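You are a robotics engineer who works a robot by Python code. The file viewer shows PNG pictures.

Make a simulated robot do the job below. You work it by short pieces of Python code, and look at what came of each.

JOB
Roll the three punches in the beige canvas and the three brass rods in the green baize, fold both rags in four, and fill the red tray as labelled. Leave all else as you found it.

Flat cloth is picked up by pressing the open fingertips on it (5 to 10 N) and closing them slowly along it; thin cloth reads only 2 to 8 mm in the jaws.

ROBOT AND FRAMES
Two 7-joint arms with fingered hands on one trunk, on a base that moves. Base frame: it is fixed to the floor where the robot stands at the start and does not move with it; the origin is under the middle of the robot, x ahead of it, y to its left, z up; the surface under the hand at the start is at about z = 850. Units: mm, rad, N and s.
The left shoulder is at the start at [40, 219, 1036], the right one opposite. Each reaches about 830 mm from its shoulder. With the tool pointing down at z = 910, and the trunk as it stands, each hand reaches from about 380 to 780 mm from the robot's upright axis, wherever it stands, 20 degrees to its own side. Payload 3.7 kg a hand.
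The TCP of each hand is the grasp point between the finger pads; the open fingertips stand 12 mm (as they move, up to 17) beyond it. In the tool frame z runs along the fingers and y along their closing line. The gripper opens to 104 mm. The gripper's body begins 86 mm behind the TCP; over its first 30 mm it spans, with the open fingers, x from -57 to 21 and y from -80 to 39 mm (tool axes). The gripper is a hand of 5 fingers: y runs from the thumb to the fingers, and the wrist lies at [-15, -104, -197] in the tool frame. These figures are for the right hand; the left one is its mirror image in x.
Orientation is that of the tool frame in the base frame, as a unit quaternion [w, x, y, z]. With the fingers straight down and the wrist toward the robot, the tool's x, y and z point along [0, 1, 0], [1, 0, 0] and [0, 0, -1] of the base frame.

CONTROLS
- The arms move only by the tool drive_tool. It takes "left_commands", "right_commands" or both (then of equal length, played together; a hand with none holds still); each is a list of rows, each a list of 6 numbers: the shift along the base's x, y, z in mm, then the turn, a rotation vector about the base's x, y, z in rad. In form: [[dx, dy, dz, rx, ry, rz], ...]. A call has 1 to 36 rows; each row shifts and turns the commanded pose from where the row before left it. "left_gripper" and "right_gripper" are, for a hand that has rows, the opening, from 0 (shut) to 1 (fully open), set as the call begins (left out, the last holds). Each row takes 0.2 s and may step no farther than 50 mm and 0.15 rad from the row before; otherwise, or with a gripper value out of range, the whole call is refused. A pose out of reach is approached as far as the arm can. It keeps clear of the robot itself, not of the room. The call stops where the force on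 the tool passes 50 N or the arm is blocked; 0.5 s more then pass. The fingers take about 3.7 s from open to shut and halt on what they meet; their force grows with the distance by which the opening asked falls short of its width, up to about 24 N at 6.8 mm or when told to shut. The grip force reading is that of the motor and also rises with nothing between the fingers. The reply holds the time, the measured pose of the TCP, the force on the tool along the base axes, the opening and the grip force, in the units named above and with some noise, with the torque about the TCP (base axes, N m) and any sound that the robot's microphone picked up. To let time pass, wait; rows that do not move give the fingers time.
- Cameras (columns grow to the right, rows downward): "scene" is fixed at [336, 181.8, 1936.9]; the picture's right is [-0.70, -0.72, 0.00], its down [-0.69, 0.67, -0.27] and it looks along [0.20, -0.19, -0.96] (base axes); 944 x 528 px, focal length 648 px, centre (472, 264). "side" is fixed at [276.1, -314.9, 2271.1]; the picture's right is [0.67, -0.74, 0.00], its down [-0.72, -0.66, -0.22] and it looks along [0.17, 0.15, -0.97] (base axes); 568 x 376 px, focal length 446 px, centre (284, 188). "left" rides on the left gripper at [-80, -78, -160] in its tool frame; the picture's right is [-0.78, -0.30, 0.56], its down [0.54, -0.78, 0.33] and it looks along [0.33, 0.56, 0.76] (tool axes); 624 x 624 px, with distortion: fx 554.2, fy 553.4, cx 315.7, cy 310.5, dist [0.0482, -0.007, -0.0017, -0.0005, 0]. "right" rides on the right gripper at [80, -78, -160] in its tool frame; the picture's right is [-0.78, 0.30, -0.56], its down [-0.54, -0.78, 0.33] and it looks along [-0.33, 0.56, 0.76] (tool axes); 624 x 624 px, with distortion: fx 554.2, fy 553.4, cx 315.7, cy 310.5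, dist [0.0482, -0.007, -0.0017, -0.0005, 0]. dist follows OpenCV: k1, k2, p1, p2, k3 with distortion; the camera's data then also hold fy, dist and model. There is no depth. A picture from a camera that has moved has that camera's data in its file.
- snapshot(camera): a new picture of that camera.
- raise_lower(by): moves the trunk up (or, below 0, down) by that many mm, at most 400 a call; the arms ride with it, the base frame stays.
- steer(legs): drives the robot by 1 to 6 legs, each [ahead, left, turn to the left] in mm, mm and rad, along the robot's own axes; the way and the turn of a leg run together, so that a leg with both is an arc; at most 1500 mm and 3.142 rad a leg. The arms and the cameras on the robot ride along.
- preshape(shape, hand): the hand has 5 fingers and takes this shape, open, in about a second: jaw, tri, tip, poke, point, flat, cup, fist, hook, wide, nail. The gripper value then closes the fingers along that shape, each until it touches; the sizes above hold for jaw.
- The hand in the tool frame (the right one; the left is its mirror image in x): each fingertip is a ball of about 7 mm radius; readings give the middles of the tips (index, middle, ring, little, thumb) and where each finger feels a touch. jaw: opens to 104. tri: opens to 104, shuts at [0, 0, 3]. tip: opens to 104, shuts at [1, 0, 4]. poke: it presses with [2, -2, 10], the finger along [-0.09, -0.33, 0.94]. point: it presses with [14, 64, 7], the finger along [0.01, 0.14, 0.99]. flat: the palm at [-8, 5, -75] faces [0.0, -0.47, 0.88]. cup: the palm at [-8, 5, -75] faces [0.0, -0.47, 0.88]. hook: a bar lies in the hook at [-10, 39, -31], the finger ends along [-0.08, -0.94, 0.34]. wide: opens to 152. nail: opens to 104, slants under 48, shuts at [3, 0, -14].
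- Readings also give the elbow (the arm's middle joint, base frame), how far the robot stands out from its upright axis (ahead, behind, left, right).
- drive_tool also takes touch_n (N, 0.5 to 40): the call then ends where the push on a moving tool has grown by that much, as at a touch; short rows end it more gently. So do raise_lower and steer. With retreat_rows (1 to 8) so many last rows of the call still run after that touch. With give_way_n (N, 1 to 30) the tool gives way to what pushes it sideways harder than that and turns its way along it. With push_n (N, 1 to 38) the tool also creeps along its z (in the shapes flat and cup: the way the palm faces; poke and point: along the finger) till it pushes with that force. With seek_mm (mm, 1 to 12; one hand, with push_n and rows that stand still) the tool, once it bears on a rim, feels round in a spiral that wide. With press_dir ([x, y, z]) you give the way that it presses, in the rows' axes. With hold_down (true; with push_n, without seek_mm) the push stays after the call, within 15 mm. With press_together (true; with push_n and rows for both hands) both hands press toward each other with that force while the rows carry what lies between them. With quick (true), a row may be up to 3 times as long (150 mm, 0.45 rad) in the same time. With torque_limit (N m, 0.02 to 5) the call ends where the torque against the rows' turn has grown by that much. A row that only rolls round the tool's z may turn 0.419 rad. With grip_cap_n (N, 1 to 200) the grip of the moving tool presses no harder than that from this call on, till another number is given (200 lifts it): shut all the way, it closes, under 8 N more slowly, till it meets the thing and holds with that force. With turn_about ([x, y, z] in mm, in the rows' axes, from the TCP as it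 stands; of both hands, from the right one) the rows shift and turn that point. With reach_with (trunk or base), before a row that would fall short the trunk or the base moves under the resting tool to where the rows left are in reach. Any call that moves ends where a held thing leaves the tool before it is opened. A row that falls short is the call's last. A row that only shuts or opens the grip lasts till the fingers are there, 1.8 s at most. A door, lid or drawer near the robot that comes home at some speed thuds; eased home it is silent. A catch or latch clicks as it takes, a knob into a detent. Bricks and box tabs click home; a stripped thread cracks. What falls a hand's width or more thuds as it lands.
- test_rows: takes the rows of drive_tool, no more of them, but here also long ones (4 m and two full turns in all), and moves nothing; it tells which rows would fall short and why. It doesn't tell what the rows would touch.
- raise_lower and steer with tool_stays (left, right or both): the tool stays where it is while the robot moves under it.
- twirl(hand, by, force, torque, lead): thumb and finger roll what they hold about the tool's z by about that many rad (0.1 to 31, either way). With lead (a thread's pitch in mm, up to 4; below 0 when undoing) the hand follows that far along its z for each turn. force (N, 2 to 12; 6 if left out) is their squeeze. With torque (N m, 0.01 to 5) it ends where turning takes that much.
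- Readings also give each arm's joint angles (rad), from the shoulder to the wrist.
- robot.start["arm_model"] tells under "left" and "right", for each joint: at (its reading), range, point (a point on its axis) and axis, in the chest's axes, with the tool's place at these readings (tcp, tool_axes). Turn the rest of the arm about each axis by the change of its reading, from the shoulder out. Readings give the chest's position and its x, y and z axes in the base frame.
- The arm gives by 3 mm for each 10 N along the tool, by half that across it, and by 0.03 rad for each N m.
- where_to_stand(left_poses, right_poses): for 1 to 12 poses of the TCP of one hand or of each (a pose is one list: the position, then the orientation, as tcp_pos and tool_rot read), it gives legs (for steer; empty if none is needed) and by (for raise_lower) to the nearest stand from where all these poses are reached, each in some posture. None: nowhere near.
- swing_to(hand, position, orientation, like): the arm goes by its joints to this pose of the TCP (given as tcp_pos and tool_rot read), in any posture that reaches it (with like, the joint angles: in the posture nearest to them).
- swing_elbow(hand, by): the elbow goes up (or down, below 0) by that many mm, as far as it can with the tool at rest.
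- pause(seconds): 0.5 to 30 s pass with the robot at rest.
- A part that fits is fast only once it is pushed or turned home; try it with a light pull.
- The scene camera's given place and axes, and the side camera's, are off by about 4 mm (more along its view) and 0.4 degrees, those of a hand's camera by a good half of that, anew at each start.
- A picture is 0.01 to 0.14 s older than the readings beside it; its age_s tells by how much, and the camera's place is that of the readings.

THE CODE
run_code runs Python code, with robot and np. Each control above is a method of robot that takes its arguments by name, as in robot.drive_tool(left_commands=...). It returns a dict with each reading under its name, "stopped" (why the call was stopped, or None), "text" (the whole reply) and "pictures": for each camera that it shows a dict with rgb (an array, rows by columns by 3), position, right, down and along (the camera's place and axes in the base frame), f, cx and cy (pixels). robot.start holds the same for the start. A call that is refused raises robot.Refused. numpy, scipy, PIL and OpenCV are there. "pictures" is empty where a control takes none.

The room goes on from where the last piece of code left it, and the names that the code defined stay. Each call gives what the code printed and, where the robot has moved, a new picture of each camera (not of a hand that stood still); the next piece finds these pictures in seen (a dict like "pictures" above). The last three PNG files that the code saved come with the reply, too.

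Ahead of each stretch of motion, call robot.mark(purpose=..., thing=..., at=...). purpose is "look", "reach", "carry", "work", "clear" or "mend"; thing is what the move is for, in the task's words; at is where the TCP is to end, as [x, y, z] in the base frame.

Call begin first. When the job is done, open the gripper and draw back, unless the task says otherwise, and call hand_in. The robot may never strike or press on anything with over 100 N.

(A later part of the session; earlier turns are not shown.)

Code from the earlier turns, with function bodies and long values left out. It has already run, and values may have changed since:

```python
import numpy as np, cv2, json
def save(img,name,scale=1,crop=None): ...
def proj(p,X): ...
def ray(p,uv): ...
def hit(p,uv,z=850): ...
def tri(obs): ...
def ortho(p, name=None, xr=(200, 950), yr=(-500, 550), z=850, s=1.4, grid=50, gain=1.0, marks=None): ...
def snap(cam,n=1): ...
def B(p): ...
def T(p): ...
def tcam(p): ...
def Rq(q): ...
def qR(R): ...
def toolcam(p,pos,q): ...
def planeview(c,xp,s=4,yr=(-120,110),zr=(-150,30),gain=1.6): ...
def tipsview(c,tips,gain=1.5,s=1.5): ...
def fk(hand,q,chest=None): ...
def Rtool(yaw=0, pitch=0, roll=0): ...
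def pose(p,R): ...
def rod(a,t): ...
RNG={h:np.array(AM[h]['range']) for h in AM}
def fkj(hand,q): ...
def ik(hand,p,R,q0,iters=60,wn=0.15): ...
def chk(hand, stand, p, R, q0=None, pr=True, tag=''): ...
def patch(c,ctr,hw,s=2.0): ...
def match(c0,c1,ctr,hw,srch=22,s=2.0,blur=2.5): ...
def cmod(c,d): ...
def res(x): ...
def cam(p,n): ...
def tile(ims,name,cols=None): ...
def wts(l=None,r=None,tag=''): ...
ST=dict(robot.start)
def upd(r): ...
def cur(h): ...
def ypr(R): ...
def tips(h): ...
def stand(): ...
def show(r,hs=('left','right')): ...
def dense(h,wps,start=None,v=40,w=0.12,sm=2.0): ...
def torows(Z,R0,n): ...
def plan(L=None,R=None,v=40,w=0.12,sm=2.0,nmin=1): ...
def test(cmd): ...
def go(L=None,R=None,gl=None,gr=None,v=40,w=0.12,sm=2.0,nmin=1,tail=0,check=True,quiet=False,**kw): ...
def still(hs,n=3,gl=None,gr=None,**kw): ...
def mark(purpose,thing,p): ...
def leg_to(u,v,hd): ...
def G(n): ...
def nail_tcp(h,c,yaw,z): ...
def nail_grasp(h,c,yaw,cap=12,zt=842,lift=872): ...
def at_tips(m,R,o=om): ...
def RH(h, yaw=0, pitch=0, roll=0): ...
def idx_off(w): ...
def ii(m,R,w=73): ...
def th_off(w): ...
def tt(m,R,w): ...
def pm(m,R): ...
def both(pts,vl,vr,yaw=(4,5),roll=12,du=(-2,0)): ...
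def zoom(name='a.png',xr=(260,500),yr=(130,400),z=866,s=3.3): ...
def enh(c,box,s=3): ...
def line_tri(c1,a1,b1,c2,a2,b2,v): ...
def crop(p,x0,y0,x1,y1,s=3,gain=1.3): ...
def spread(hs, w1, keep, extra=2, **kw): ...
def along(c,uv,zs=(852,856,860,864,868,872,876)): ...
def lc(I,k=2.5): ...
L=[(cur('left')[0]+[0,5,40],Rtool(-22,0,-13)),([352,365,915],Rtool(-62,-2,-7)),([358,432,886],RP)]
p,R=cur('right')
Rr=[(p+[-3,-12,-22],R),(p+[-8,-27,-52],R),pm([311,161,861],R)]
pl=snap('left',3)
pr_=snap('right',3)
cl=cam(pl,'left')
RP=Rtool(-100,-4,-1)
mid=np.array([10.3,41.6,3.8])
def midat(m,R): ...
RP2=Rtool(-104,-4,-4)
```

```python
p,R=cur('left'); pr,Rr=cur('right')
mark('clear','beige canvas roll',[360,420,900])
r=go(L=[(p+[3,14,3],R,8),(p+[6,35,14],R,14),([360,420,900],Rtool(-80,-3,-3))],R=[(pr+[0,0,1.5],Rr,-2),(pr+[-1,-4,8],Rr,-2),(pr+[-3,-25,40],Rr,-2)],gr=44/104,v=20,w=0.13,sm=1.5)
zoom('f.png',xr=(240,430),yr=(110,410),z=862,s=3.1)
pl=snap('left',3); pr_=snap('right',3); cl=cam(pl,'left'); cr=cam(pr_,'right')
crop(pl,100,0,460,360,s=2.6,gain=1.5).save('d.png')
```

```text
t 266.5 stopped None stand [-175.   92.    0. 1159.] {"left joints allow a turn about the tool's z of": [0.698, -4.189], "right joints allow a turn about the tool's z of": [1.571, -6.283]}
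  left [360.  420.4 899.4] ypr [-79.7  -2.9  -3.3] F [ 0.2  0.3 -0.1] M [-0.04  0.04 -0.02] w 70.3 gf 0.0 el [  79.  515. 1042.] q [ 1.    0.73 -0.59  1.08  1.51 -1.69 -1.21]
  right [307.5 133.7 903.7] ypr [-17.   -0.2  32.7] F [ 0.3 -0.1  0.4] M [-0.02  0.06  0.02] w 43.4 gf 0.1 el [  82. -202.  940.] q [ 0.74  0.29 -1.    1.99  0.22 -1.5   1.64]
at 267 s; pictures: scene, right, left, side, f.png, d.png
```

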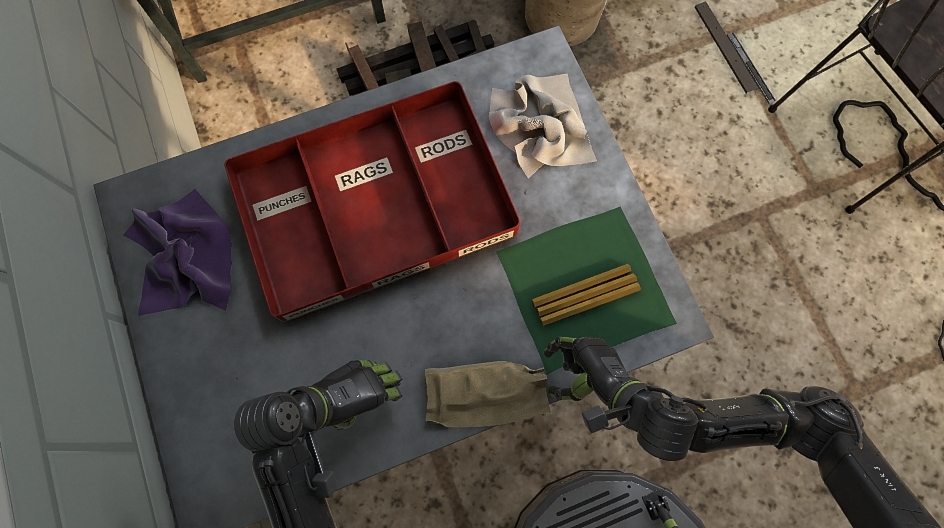

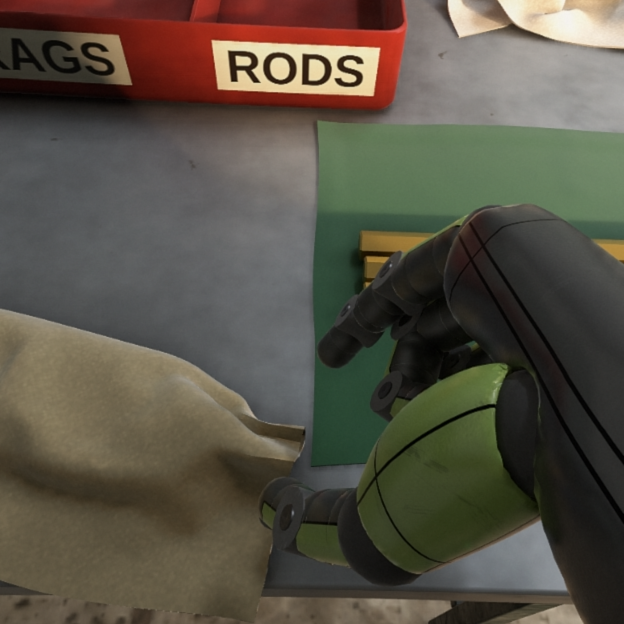

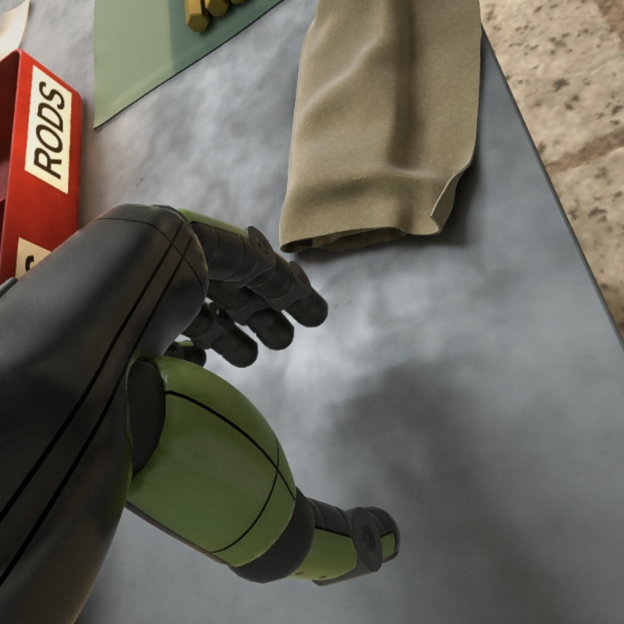

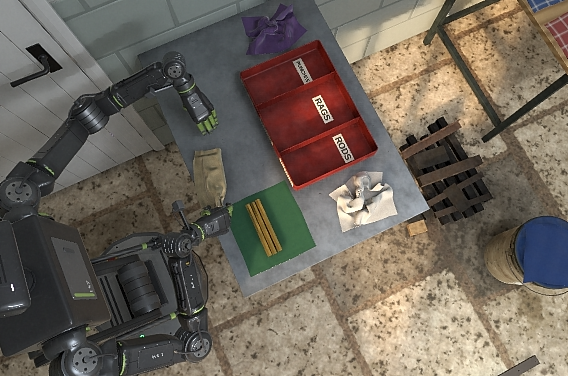

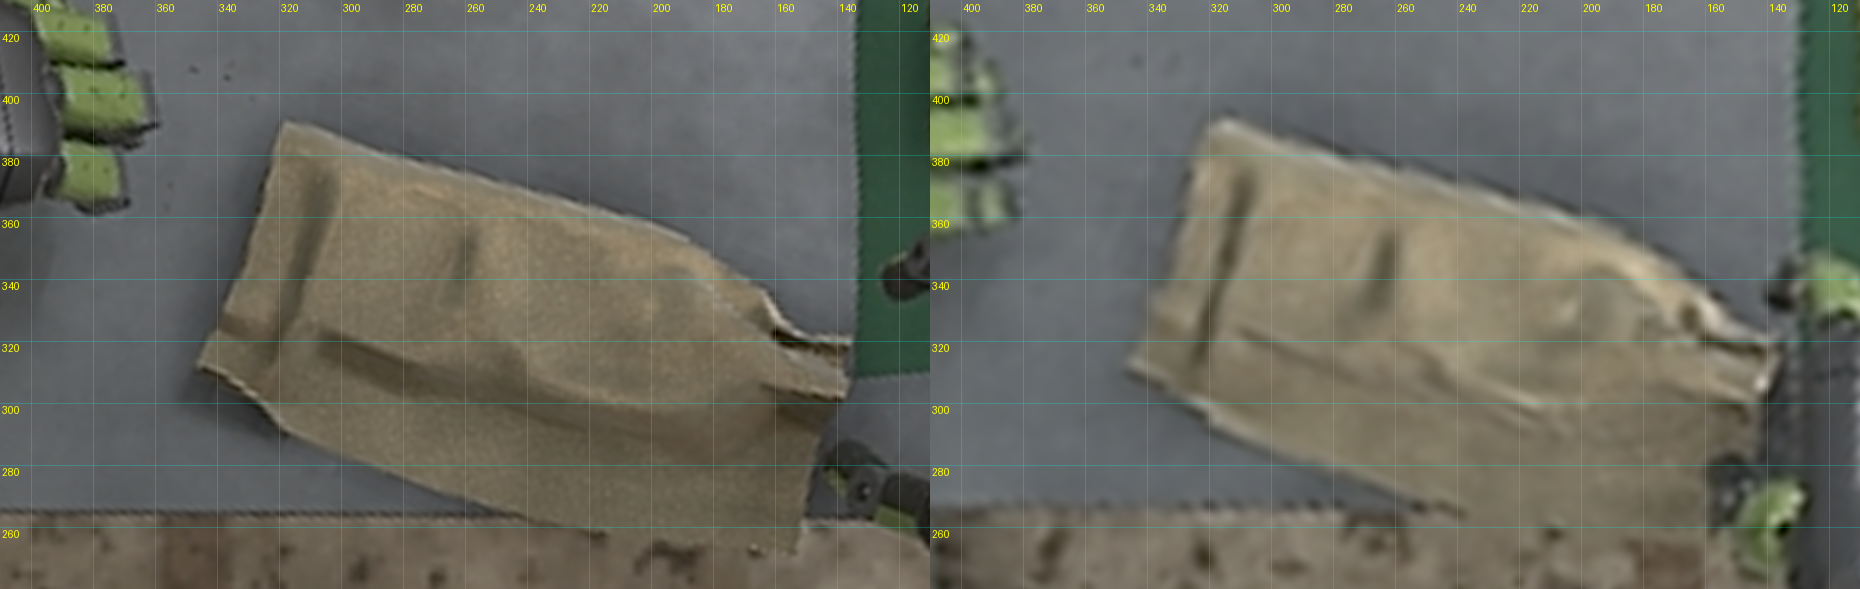

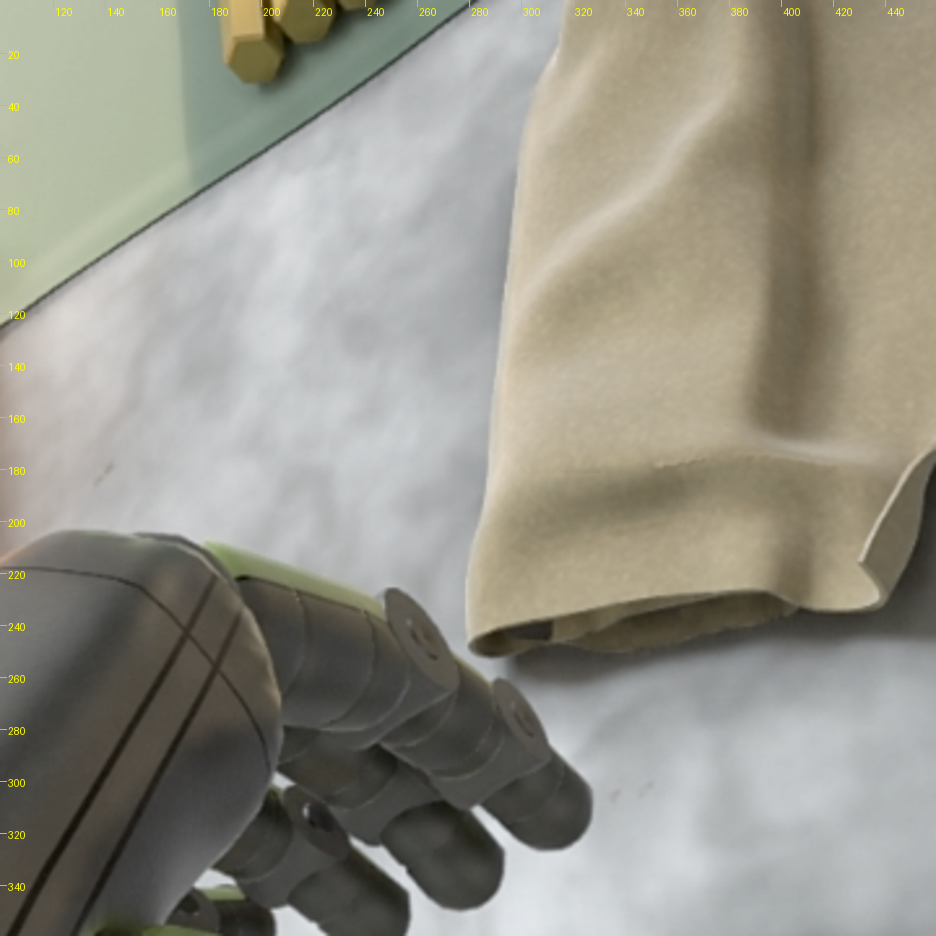

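```python
print(np.round(RNG['left'],2).T, np.round(RNG['right'],2).T)
def pair(c,psi,half=42,roll=(26,26),pitch=0,dy=(0,0)):
    a=np.array([-np.sin(np.radians(psi)),np.cos(np.radians(psi)),0]); c=np.array(c,float)
    return pm(c+half*a,Rtool(psi+dy[0],pitch,-roll[0])), pm(c-half*a,Rtool(psi+dy[1],pitch,roll[1]))
def track(hand,st,poses,q0):
    out=[]
    for p,R in poses:
        q,ep,er,mg,el=chk(hand,st,p,R,q0=q0,pr=False); q0=q; out.append((ep,mg,el,q))
    return out
qL0=np.array([0.56,0.94,-0.56,1.87,1.,-1.14,0.46]); qR0=np.array([0.88,0.6,-0.95,1.9,0.4,-1.4,1.2])
for st in [(200,200,45),(200,200,60),(170,170,45),(170,220,50),(220,250,55),(150,170,35)]:
    S=st+(1159,); h=np.radians(st[2]); c0=np.array([st[0]+480*np.cos(h),st[1]+480*np.sin(h),960])
    P=[pair(c0+(np.array([680,451,960])-c0)*t,st[2]+(90-st[2])*t) for t in np.linspace(0,1,5)]+[pair([680,451,861],90)]
    for i,(hd,q0) in enumerate((('left',qL0),('right',qR0))):
        o=track(hd,S,[x[i] for x in P],q0)
        print(st,hd,'maxerr %.1f minmargin %.2f'%(max(x[0] for x in o),min(x[1] for x in o)),'el0',np.round(o[0][2]),'el',np.round(o[-1][2]),'q',np.round(o[-1][3],2))
```

```text
[[-1.15 -0.4  -2.57  0.03 -2.86 -2.01 -3.  ]
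 [ 2.97  2.57  2.57  2.51  2.86  2.01  3.  ]] [[-1.15 -0.4  -2.57  0.03 -2.86 -2.01 -3.  ]
 [ 2.97  2.57  2.57  2.51  2.86  2.01  3.  ]]
(200, 200, 45) left maxerr 0.0 minmargin 0.23 el0 [ 118.  658. 1004.] el [ 319.  544. 1035.] q [ 1.16 -0.13 -1.55  1.47  0.4  -1.78  2.43]
(200, 200, 45) right maxerr 0.0 minmargin 0.43 el0 [ 668.  113. 1022.] el [ 674.   95. 1030.] q [ 0.99  0.69 -0.91  1.16  1.74 -1.22 -0.43]
(200, 200, 60) left maxerr 17.4 minmargin 0.02 el0 [   2.  621. 1004.] el [ 276.  497. 1026.] q [ 1.08 -0.38 -1.54  1.24  0.3  -1.64  2.24]
(200, 200, 60) right maxerr 0.0 minmargin 0.43 el0 [ 675.  237. 1022.] el [ 703.   80. 1045.] q [ 0.64  1.1  -0.66  1.44  1.84 -1.11 -0.37]
(170, 170, 45) left maxerr 0.0 minmargin 0.26 el0 [  88.  628. 1004.] el [ 293.  511. 1039.] q [ 1.17 -0.14 -1.51  1.31  0.39 -1.67  2.34]
(170, 170, 45) right maxerr 0.0 minmargin 0.43 el0 [ 638.   83. 1022.] el [ 640.  118. 1042.] q [ 1.09  0.54 -0.91  0.85  1.73 -1.29 -0.57]
(170, 220, 50) left maxerr 0.0 minmargin 0.06 el0 [  48.  669. 1004.] el [ 295.  514. 1035.] q [ 1.13 -0.34 -1.53  1.21  0.35 -1.69  2.33]
(170, 220, 50) right maxerr 0.0 minmargin 0.43 el0 [ 644.  174. 1022.] el [ 657.  106. 1035.] q [ 0.91  0.84 -0.82  1.17  1.8  -1.25 -0.49]
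(220, 250, 55) left maxerr 1.6 minmargin 0.02 el0 [  59.  687. 1004.] el [ 317.  541. 1018.] q [ 1.06 -0.36 -1.57  1.4   0.3  -1.81  2.37]
(220, 250, 55) right maxerr 0.0 minmargin 0.43 el0 [ 696.  245. 1022.] el [ 710.   77. 1048.] q [ 0.61  1.13 -0.69  1.57  1.85 -1.08 -0.35]
(150, 170, 35) left maxerr 0.0 minmargin 0.26 el0 [ 148.  635. 1004.] el [ 308.  531. 1043.] q [ 1.19  0.02 -1.49  1.39  0.42 -1.72  2.41]
(150, 170, 35) right maxerr 13.1 minmargin 0.02 el0 [ 596.    3. 1022.] el [ 567.  193. 1103.] q [ 1.35  0.05 -0.89  0.05  1.68 -1.38 -0.97]
at 267 s; pictures: none, as the robot has not moved
```

```python
r=upd(robot.preshape(shape='nail',hand='left')); print(ST['left_fingertips'],ST['left_grip_width'])
Rg=Rtool(-14,0,0)
cg=np.array([338.5-3,255+2,0.])
pg=cg-Rg@np.array([-3,-0.5,0]); pg[2]=886
mark('reach','beige canvas roll',pg-[0,0,40])
pr,Rr=cur('right')
r=go(L=[([348,330,915],Rtool(-45,-1,-1)),(pg+[0,8,14],Rg),(pg,Rg,12)],R=[(pr+[0,-30,25],Rr),([295,-70,970],RH('right',0,18,5))],gl=68/104,v=36,w=0.13)
print(ST['left_fingertips'],ST['left_grip_width']); print(np.round(tips('left'),1))
pl=snap('left',3); cl=cam(pl,'left')
ortho(cl,'b.png',xr=(250,410),yr=(130,380),z=860,s=4,grid=20,gain=1.4,marks=tips('left')[[0,4]])
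```

```text
[[-0.7, 58.6, 1.9], [9.1, -2.8, -45.2], [24.9, -5.6, -51.7], [35.9, -8.5, -58.2], [0.3, -58.5, 0.5]] 89.9
t 271.2 stopped None stand [-175.   92.    0. 1159.] {"left joints allow a turn about the tool's z of": [3.316, -0.873], "right joints allow a turn about the tool's z of": [1.571, -4.189]}
  left [336.2 260.5 886.4] ypr [-14.2  -0.1  -0.2] F [ 0.2  0.4 -0.5] M [-0.06 -0.01 -0.03] w 68.9 gf 0.0 el [ 46. 495. 975.] q [ 0.72  0.66 -0.7   1.94  0.66 -1.44  0.56]
  right [295.7 -69.9 970.2] ypr [ 0.2 18.   5.4] F [-0.1 -0.3  0.4] M [0.01 0.02 0.03] w 43.4 gf 0.0 el [  34. -363. 1028.] q [ 0.85  0.88 -0.9   2.35  0.44 -1.47  1.17]
[[-0.8, 40.5, 1.6], [9.2, -4.1, -47.6], [25.0, -6.6, -54.5], [36.2, -8.1, -61.2], [3.6, -41.1, 0.6]] 68.9
[[375.2 249.8 884.7]
 [334.6 270.6 934. ]
 [336.1 286.6 940.8]
 [337.4 297.8 947.5]
 [297.2 274.1 885.9]]
at 271 s; pictures: scene, right, left, side, b.png
```

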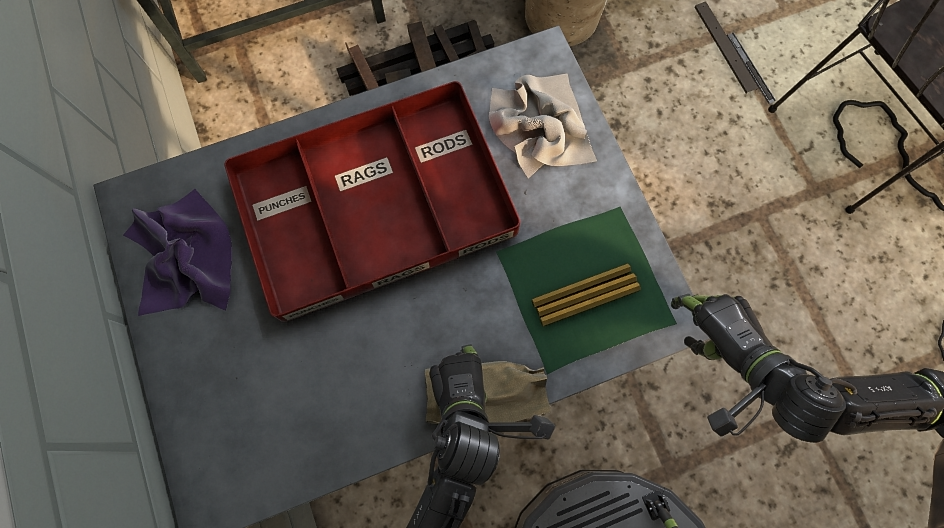

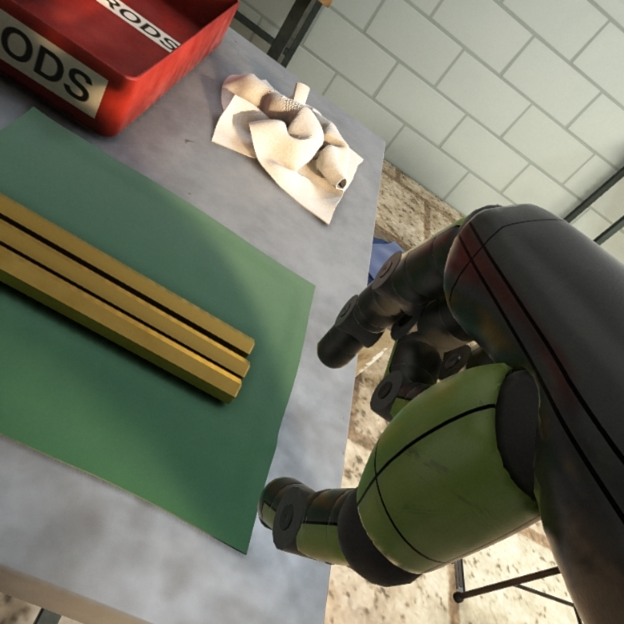

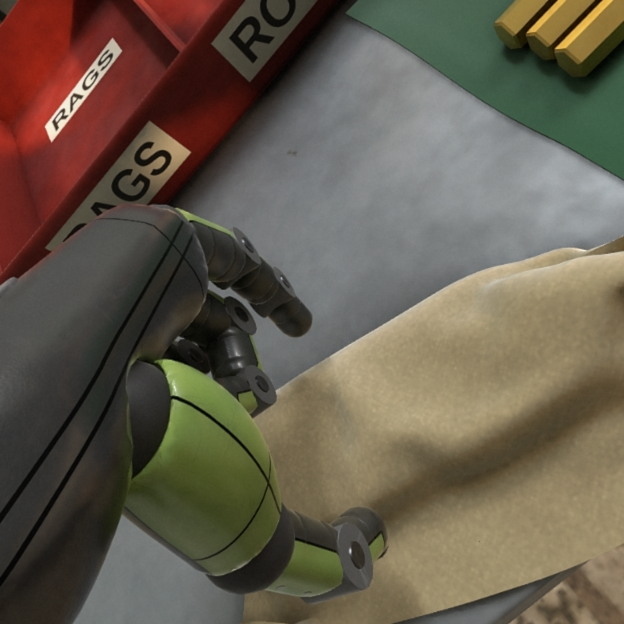

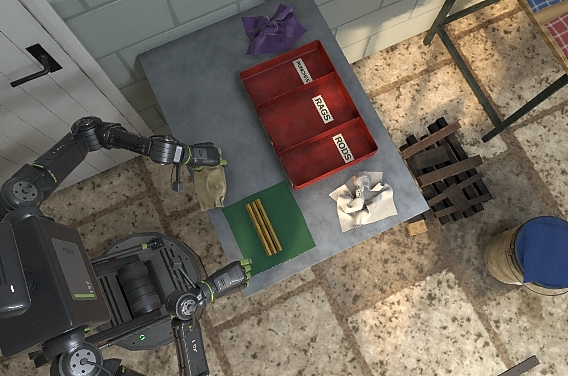

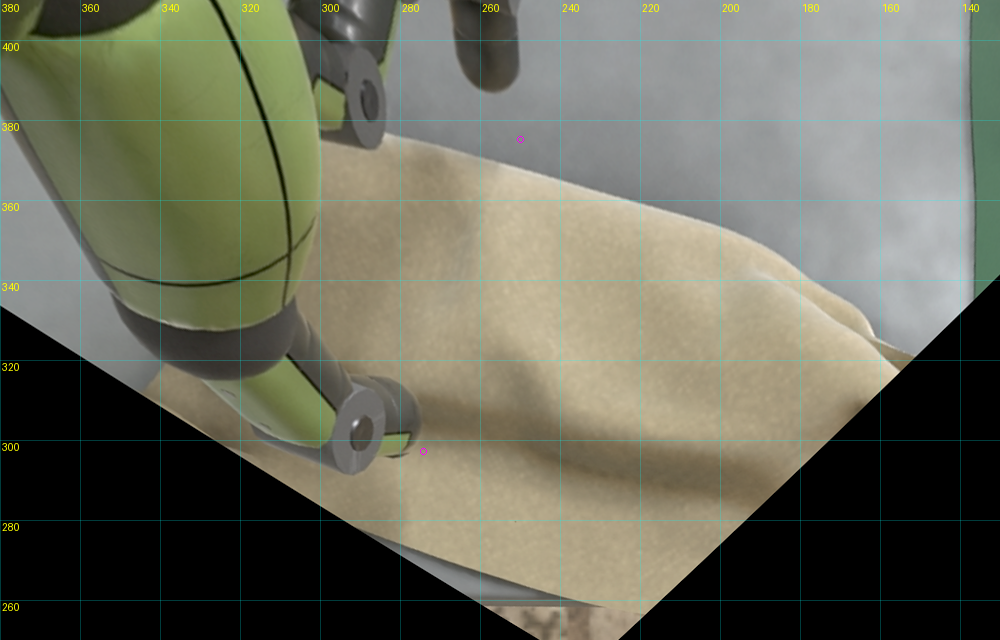

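```python
c=toolcam(pl,ST['left_tcp_pos'],ST['left_tool_rot'])
def atx(c,uv,x):
    d=ray(c,np.array(uv,float)); t=(x-c['position'][0])/d[0]; return np.round(c['position']+t*d,1)
print(c['position'])
for name,uv,xs in (('mid DIP',(262,383),(0,2,4,6)),('mid PIP',(240,314),(0,2,4,6)),('idx DIP',(283,280),(-10,-8)),('idx PIP',(245,243),(-12,-10,-8)),('th IP',(355,553),(-8,-6,-4))):
    print(name,[atx(c,uv,x).tolist() for x in xs])
tipsview(c,ST['left_fingertips'],gain=1.8,s=1.6).save('d.png')
```

```text
[ -80.4848981   -78.15284327 -159.17315812]
mid DIP [[0.0, 2.4, -33.4], [2.0, 4.4, -30.3], [4.0, 6.4, -27.2], [6.0, 8.4, -24.1]]
mid PIP [[0.0, 28.5, -34.8], [2.0, 31.1, -31.7], [4.0, 33.8, -28.6], [6.0, 36.4, -25.5]]
idx DIP [[-10.0, 44.8, -17.0], [-8.0, 48.3, -12.9]]
idx PIP [[-12.0, 49.0, -38.7], [-10.0, 52.7, -35.2], [-8.0, 56.5, -31.6]]
th IP [[-8.0, -50.7, -25.7], [-6.0, -49.9, -22.1], [-4.0, -49.1, -18.4]]
at 271 s; pictures: d.png
```

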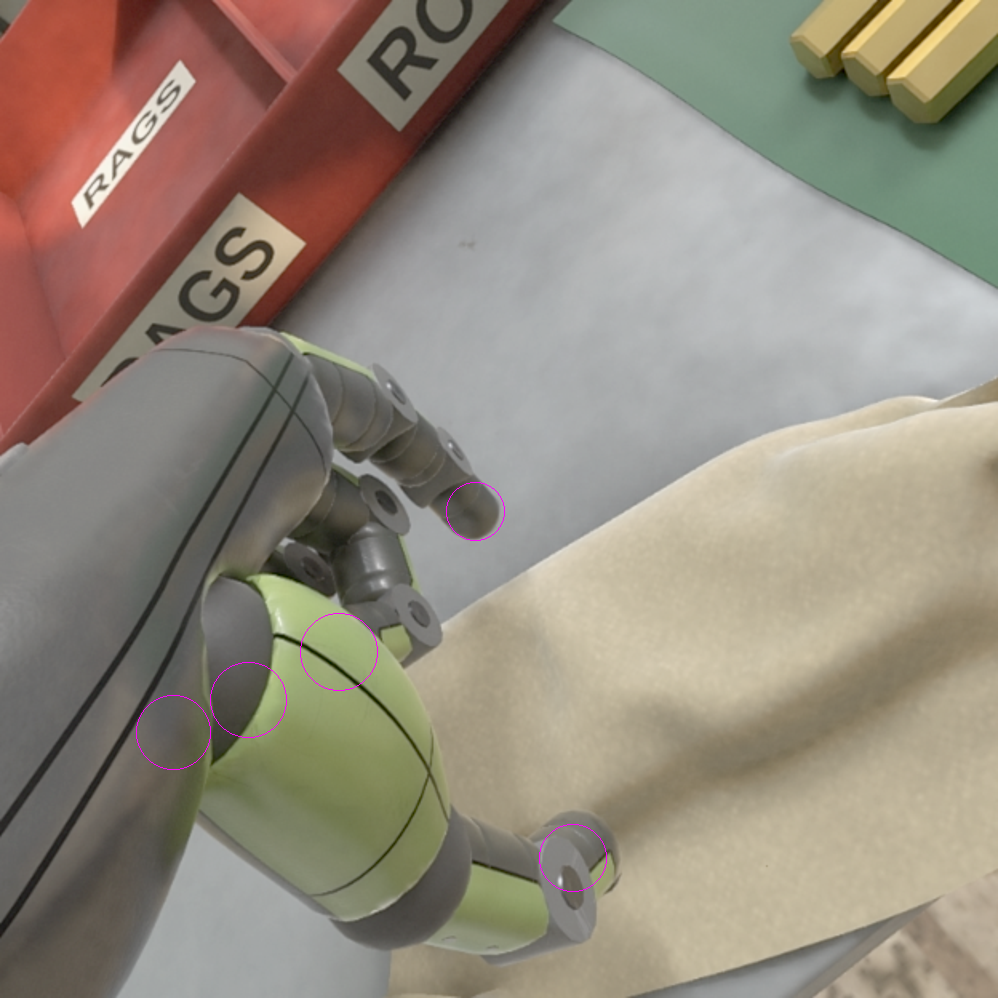

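```python
p,R=cur('left')
p1=np.array([336.8,259.5,860.5])
r=go(L=[(p1,Rg)],v=9,sm=1.5,quiet=True)
r=still(('left',),2,gl=58/104,grip_cap_n=24)
print(ST['left_fingertips'],ST['left_grip_width']); print(np.round(tips('left')[[0,4]],1))
```

```text
t 273.6 stopped None stand [-175.   92.    0. 1159.] {'left_mean force': [0.06, 0.31, 1.69], 'right_mean force': [-0.14, -0.29, 0.3], "left joints allow a turn about the tool's z of": [3.316, -1.047]}
  left [337.  258.8 862.8] ypr [-13.7   0.1   0.2] F [-0.4 -0.3  2.6] M [ 0.    0.   -0.01] w 57.4 gf 5.6 el [ 40. 493. 966.] q [ 0.68  0.65 -0.72  1.91  0.61 -1.4   0.56]
[[-2.7, 24.9, -6.9], [8.5, -4.7, -53.1], [25.3, -6.9, -61.3], [35.9, -6.5, -67.2], [-1.1, -26.4, -8.3]] 57.4
[[360.5 250.3 869.7]
 [311.1 264.  871. ]]
at 274 s; pictures: scene, left, side
```

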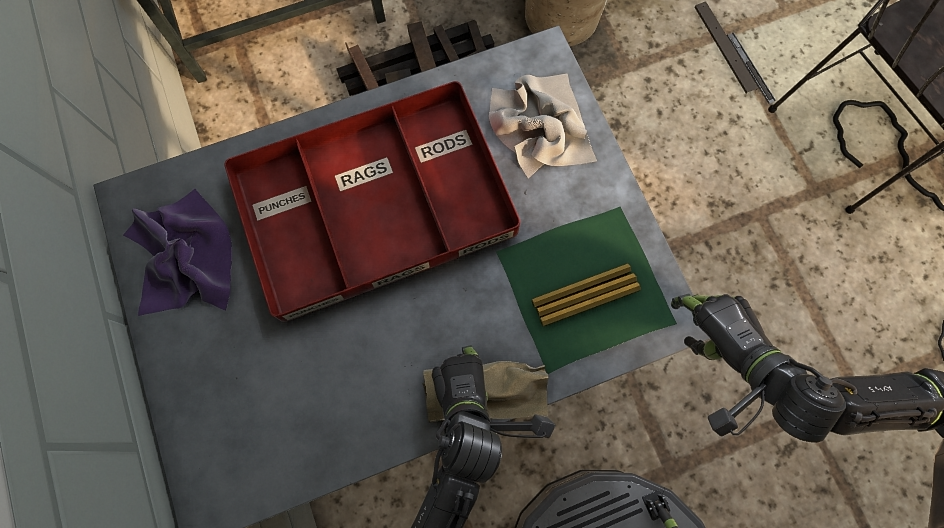

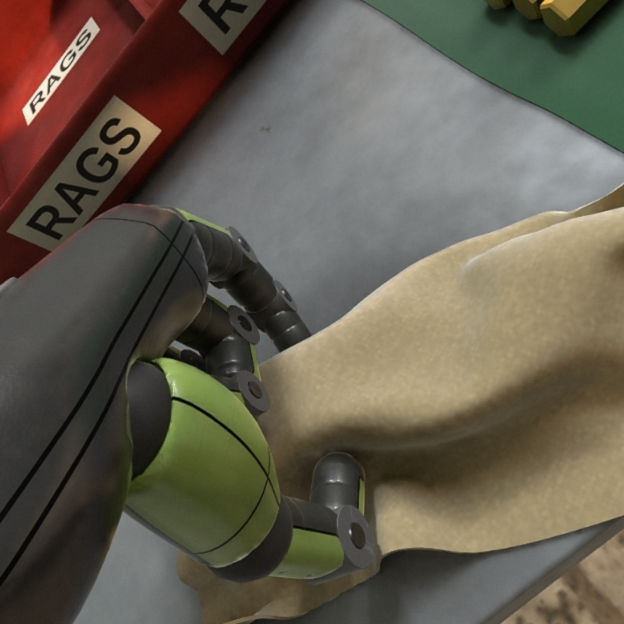

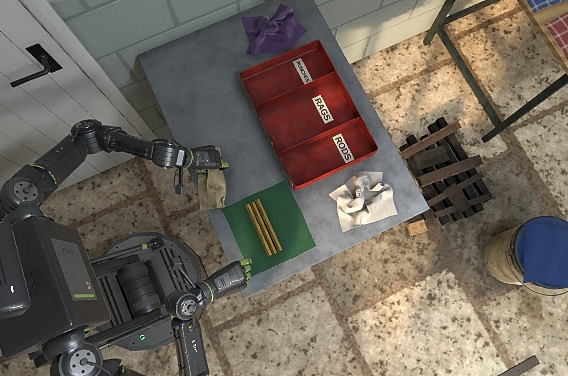

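```python
p,R=cur('left')
mark('clear','beige canvas roll',[325,330,915])
r=go(L=[(p+[-1,0,0.5],R,-3),(p+[-4,2,25],R,12),([325,330,915],RH('left',14,4,12))],gl=76/104,v=25,sm=1.5)
zoom('f.png',xr=(240,430),yr=(110,410),z=862,s=3.1)
pl=snap('left',3); cl=cam(pl,'left')
ortho(cl,'b.png',xr=(250,410),yr=(130,380),z=862,s=4,grid=20,gain=1.4)
```

```text
t 277.6 stopped None stand [-175.   92.    0. 1159.] {"left joints allow a turn about the tool's z of": [3.142, -2.618]}
  left [324.9 329.7 912.6] ypr [-14.    3.7 -11.7] F [ 0.1  0.3 -0.2] M [-0.03 -0.01 -0.01] w 76.6 gf 0.0 el [-12. 553. 996.] q [ 0.56  0.9  -0.44  1.94  1.01 -1.22  0.43]
at 278 s; pictures: scene, left, side, f.png, b.png
```

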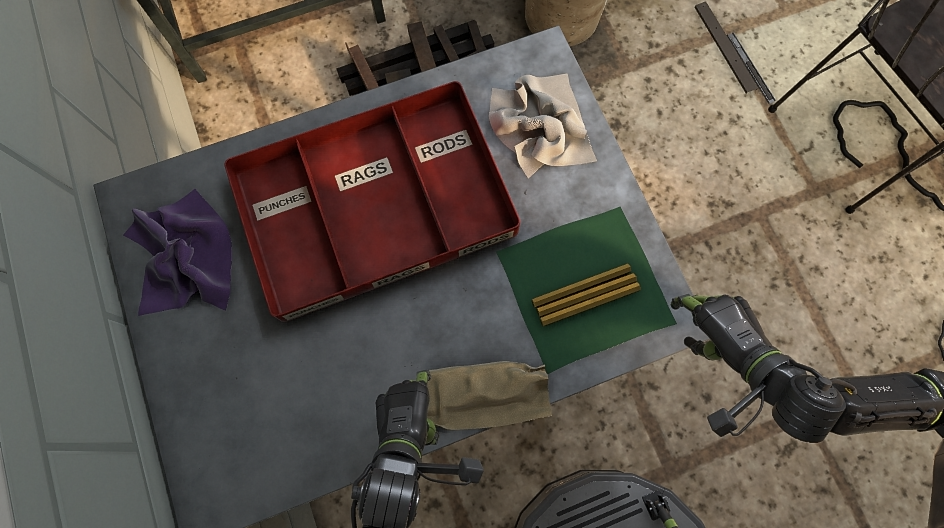

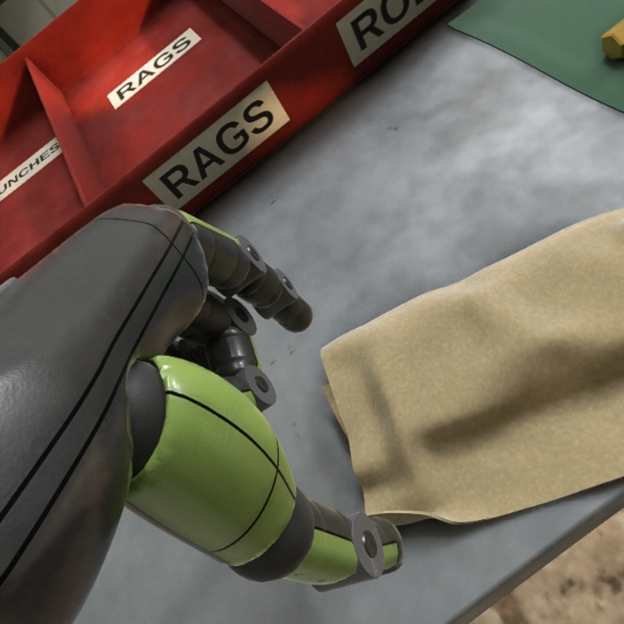

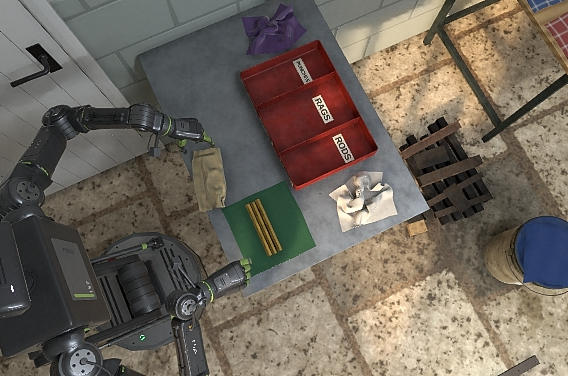

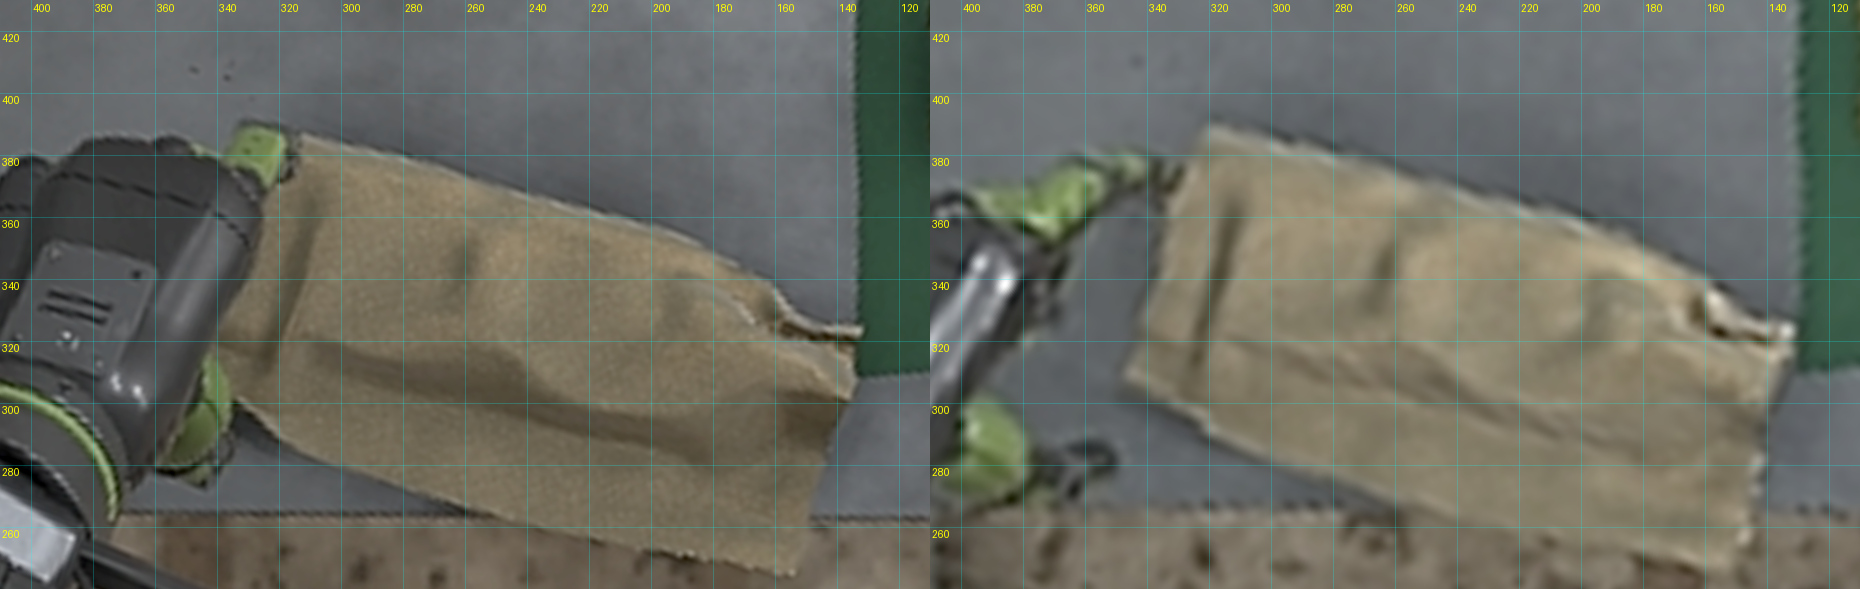

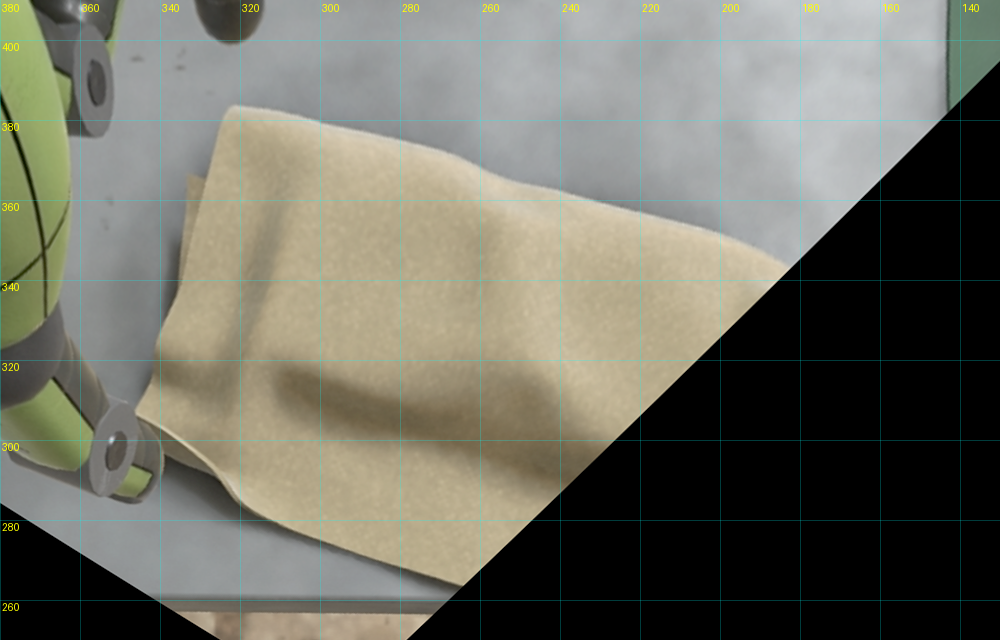

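```python
from scipy.optimize import fsolve
def jt(h,w):
    s=1 if h=='right' else -1
    return np.array([[6*s,w/2+7,4],[-10.5*s,w/2+7,3.8],[-28*s,w/2+8,0],[-42.5*s,w/2+8,-12-7*w/104],[0,-(w/2+8),2.7]])
UE={'left':261.5,'right':264.0}; DV={'left':2.,'right':0.}; DU={'left':-3.,'right':0.}
def Rh(h,base,yin,pitch,roll):
    s=1 if h=='right' else -1
    return Rtool(base+s*yin,pitch,s*roll)
def FT(h,F,Tt,vs,yin,roll,base=0):
    # F,Tt: (u,z) of middle fingertip and thumb tip; vs: v of the TCP
    def res(x):
        R=Rh(h,base,yin,x[0],roll); t=jt(h,x[1])@R.T; d=t[1]-t[4]
        return [d[0]-(F[0]-Tt[0]),d[2]-(F[1]-Tt[1])]
    x=fsolve(res,[20,30]); R=Rh(h,base,yin,x[0],roll); t=jt(h,x[1])@R.T
    p=np.array([Tt[0]-t[4,0],vs,Tt[1]-t[4,2]])
    return p,R,x[1],x[0],t+p
def camp(h,p,R): return p+R@np.array([80 if h=='right' else -80,-78,-160.])
for name,F,Tt,yin in (('A',(47,859.5),(-14,860),15),('B',(47,859.5),(-12,832),14),('C',(30,859.5),(-9,832),13),('D',(15,859.5),(-9,833),12),('E',(3,859),(-9,838),12),('F',(-9,855),(-16,842),12)):
    o={}
    for h,s in(('left',1),('right',-1)):
        o[h]=FT(h,(UE[h]+F[0],F[1]),(UE[h]+Tt[0],Tt[1]),255+s*40+DV[h],yin,16)
    p,R,w,pit,t=o['right']
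    print(name,'w %.0f pitch %.0f'%(w,pit),'tcp',np.round(p),'tips',np.round(t).tolist(),'cams',np.round(camp('left',*o['left'][:2])-camp('right',p,R))[1])
    chk('left',stand(),*o['left'][:2],q0=np.array(ST['left_joint angles'])); chk('right',stand(),p,R,q0=qR0)
```

```text
A w 45 pitch 3 tcp [280. 215. 864.] tips [[307.0, 229.0, 864.0], [311.0, 214.0, 859.0], [317.0, 197.0, 858.0], [321.0, 179.0, 869.0], [250.0, 208.0, 860.0]] cams 64.0
 left err 0.0 0.00 q [ 0.36  0.93 -0.46  2.06  0.96 -1.07  0.52] margin 0.45 j4 elbow [-49. 560. 982.]
 right err 0.0 0.00 q [ 0.92  0.16 -1.24  1.76  0.42 -1.32  1.22] margin 0.56 j2 elbow [ 123. -159.  974.]
B w 49 pitch 29 tcp [279. 215. 850.] tips [[305.0, 229.0, 863.0], [311.0, 214.0, 859.0], [317.0, 197.0, 859.0], [316.0, 178.0, 868.0], [252.0, 209.0, 832.0]] cams 92.0
 left err 0.0 0.00 q [-0.1   0.89 -0.26  2.12  0.63 -0.47  0.46] margin 0.39 j4 elbow [-136.  555.  956.]
 right err 0.0 0.00 q [ 0.64  0.22 -1.29  1.87 -0.28 -1.09  1.32] margin 0.62 j2 elbow [  59. -178.  911.]
C w 32 pitch 41 tcp [271. 215. 850.] tips [[288.0, 226.0, 863.0], [294.0, 211.0, 859.0], [300.0, 194.0, 859.0], [297.0, 175.0, 867.0], [255.0, 212.0, 832.0]] cams 96.0
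 left err 0.0 0.00 q [-0.27  0.8  -0.19  2.09  0.47 -0.18  0.42] margin 0.42 j4 elbow [-175.  536.  939.]
 right err 0.0 0.00 q [ 0.52  0.23 -1.32  1.85 -0.66 -0.99  1.46] margin 0.64 j2 elbow [  27. -182.  890.]
D w 20 pitch 56 tcp [263. 215. 849.] tips [[272.0, 224.0, 862.0], [279.0, 209.0, 860.0], [284.0, 192.0, 860.0], [281.0, 173.0, 865.0], [255.0, 214.0, 833.0]] cams 97.0
 left err 0.0 0.00 q [-0.36  0.69 -0.19  1.98  0.37  0.21  0.34] margin 0.54 j4 elbow [-203.  509.  921.]
 right err 0.0 0.00 q [ 0.4   0.23 -1.34  1.74 -1.19 -0.91  1.74] margin 0.63 j2 elbow [  -6. -180.  873.]
E w 8 pitch 74 tcp [256. 215. 850.] tips [[260.0, 223.0, 860.0], [267.0, 208.0, 859.0], [272.0, 191.0, 860.0], [268.0, 172.0, 862.0], [255.0, 216.0, 838.0]] cams 97.0
 left err 0.0 0.00 q [-0.32  0.61 -0.26  1.76  0.3   0.68  0.27] margin 0.76 j4 elbow [-198.  487.  903.]
 right err 0.0 0.00 q [ 0.42  0.2  -1.45  1.51 -1.68 -1.05  2.12] margin 0.60 j2 elbow [  -1. -171.  874.]
F w -2 pitch 85 tcp [246. 215. 849.] tips [[247.0, 222.0, 855.0], [255.0, 208.0, 855.0], [260.0, 190.0, 856.0], [256.0, 172.0, 857.0], [248.0, 216.0, 842.0]] cams 93.0
 left err 0.0 0.00 q [-0.27  0.54 -0.29  1.59  0.25  0.97  0.25] margin 0.89 j1 elbow [-188.  469.  889.]
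 right err 0.0 0.00 q [ 0.47  0.15 -1.57  1.33 -1.86 -1.26  2.28] margin 0.55 j2 elbow [  11. -155.  878.]
at 278 s; pictures: none, as the robot has not moved
```

```python
upd(robot.preshape(shape='jaw',hand='left')); upd(robot.preshape(shape='jaw',hand='right'))
def fat(h,m,R,w,i=1): return (np.array(m,float)-R@jt(h,w)[i],R)
RLd=Rh('left',-8,14,12,15); RRd=Rh('right',-12,14,12,15)
wl=fat('left',[291-3,289,861],RLd,70); wr=fat('right',[279,203,861],RRd,70)
for h,w_ in(('left',wl),('right',wr)): print(np.round(jt(h,70)@w_[1].T+w_[0]).tolist(), np.round(camp(h,*w_)))
mark('reach','beige canvas',wl[0])
kw=dict(L=[(wl[0]+[8,12,35],RLd),(wl[0]+[0,0,12],RLd,14),(wl[0],RLd,7)],R=[(wr[0]+[8,-50,50],RRd),(wr[0]+[0,-3,14],RRd,18),(wr[0],RRd,7)])
r=go(**kw,gl=70/104,gr=70/104,v=40,w=0.1)
for h in('left','right'): print(np.round(tips(h)).tolist())
pl=snap('left',2); pr_=snap('right',2); cl=cam(pl,'left'); cr=cam(pr_,'right')
tile([ortho(c,None,xr=(230,400),yr=(130,380),z=853,s=3.6,grid=20,gain=1.5,marks=tips(h)) for c,h in ((cl,'left'),(cr,'right'))],'b.png',2)
```

```text
[[281.0, 274.0, 865.0], [288.0, 289.0, 861.0], [296.0, 305.0, 860.0], [300.0, 323.0, 872.0], [206.0, 311.0, 847.0]] [ 127.  305. 1014.]
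[[278.0, 219.0, 865.0], [279.0, 203.0, 861.0], [281.0, 185.0, 860.0], [279.0, 167.0, 872.0], [195.0, 210.0, 847.0]] [ 122.  243. 1014.]
t 283.6 stopped None stand [-175.   92.    0. 1159.] {"left joints allow a turn about the tool's z of": [3.491, -1.396], "right joints allow a turn about the tool's z of": [0.698, -3.142]}
  left [245.3 296.9 858.6] ypr [-21.8  11.9 -15.5] F [-0.6  0.3  0. ] M [-0.01 -0.08  0.05] w 70.0 gf 0.1 el [-100.  577.  988.] q [ 0.09  1.01 -0.32  2.16  0.99 -0.83  0.35]
  right [236.2 209.6 859.1] ypr [ 1.7 12.  14.8] F [-0.1 -0.4  0.1] M [ 0.02 -0.    0.02] w 68.6 gf 0.0 el [  90. -141.  935.] q [ 0.77  0.11 -1.34  1.94 -0.02 -1.59  1.47]
[[281.0, 275.0, 865.0], [288.0, 290.0, 860.0], [294.0, 305.0, 860.0], [302.0, 323.0, 869.0], [206.0, 312.0, 847.0]]
[[277.0, 217.0, 866.0], [279.0, 201.0, 861.0], [281.0, 184.0, 862.0], [281.0, 166.0, 870.0], [194.0, 210.0, 847.0]]
at 284 s; pictures: scene, right, left, side, b.png
```

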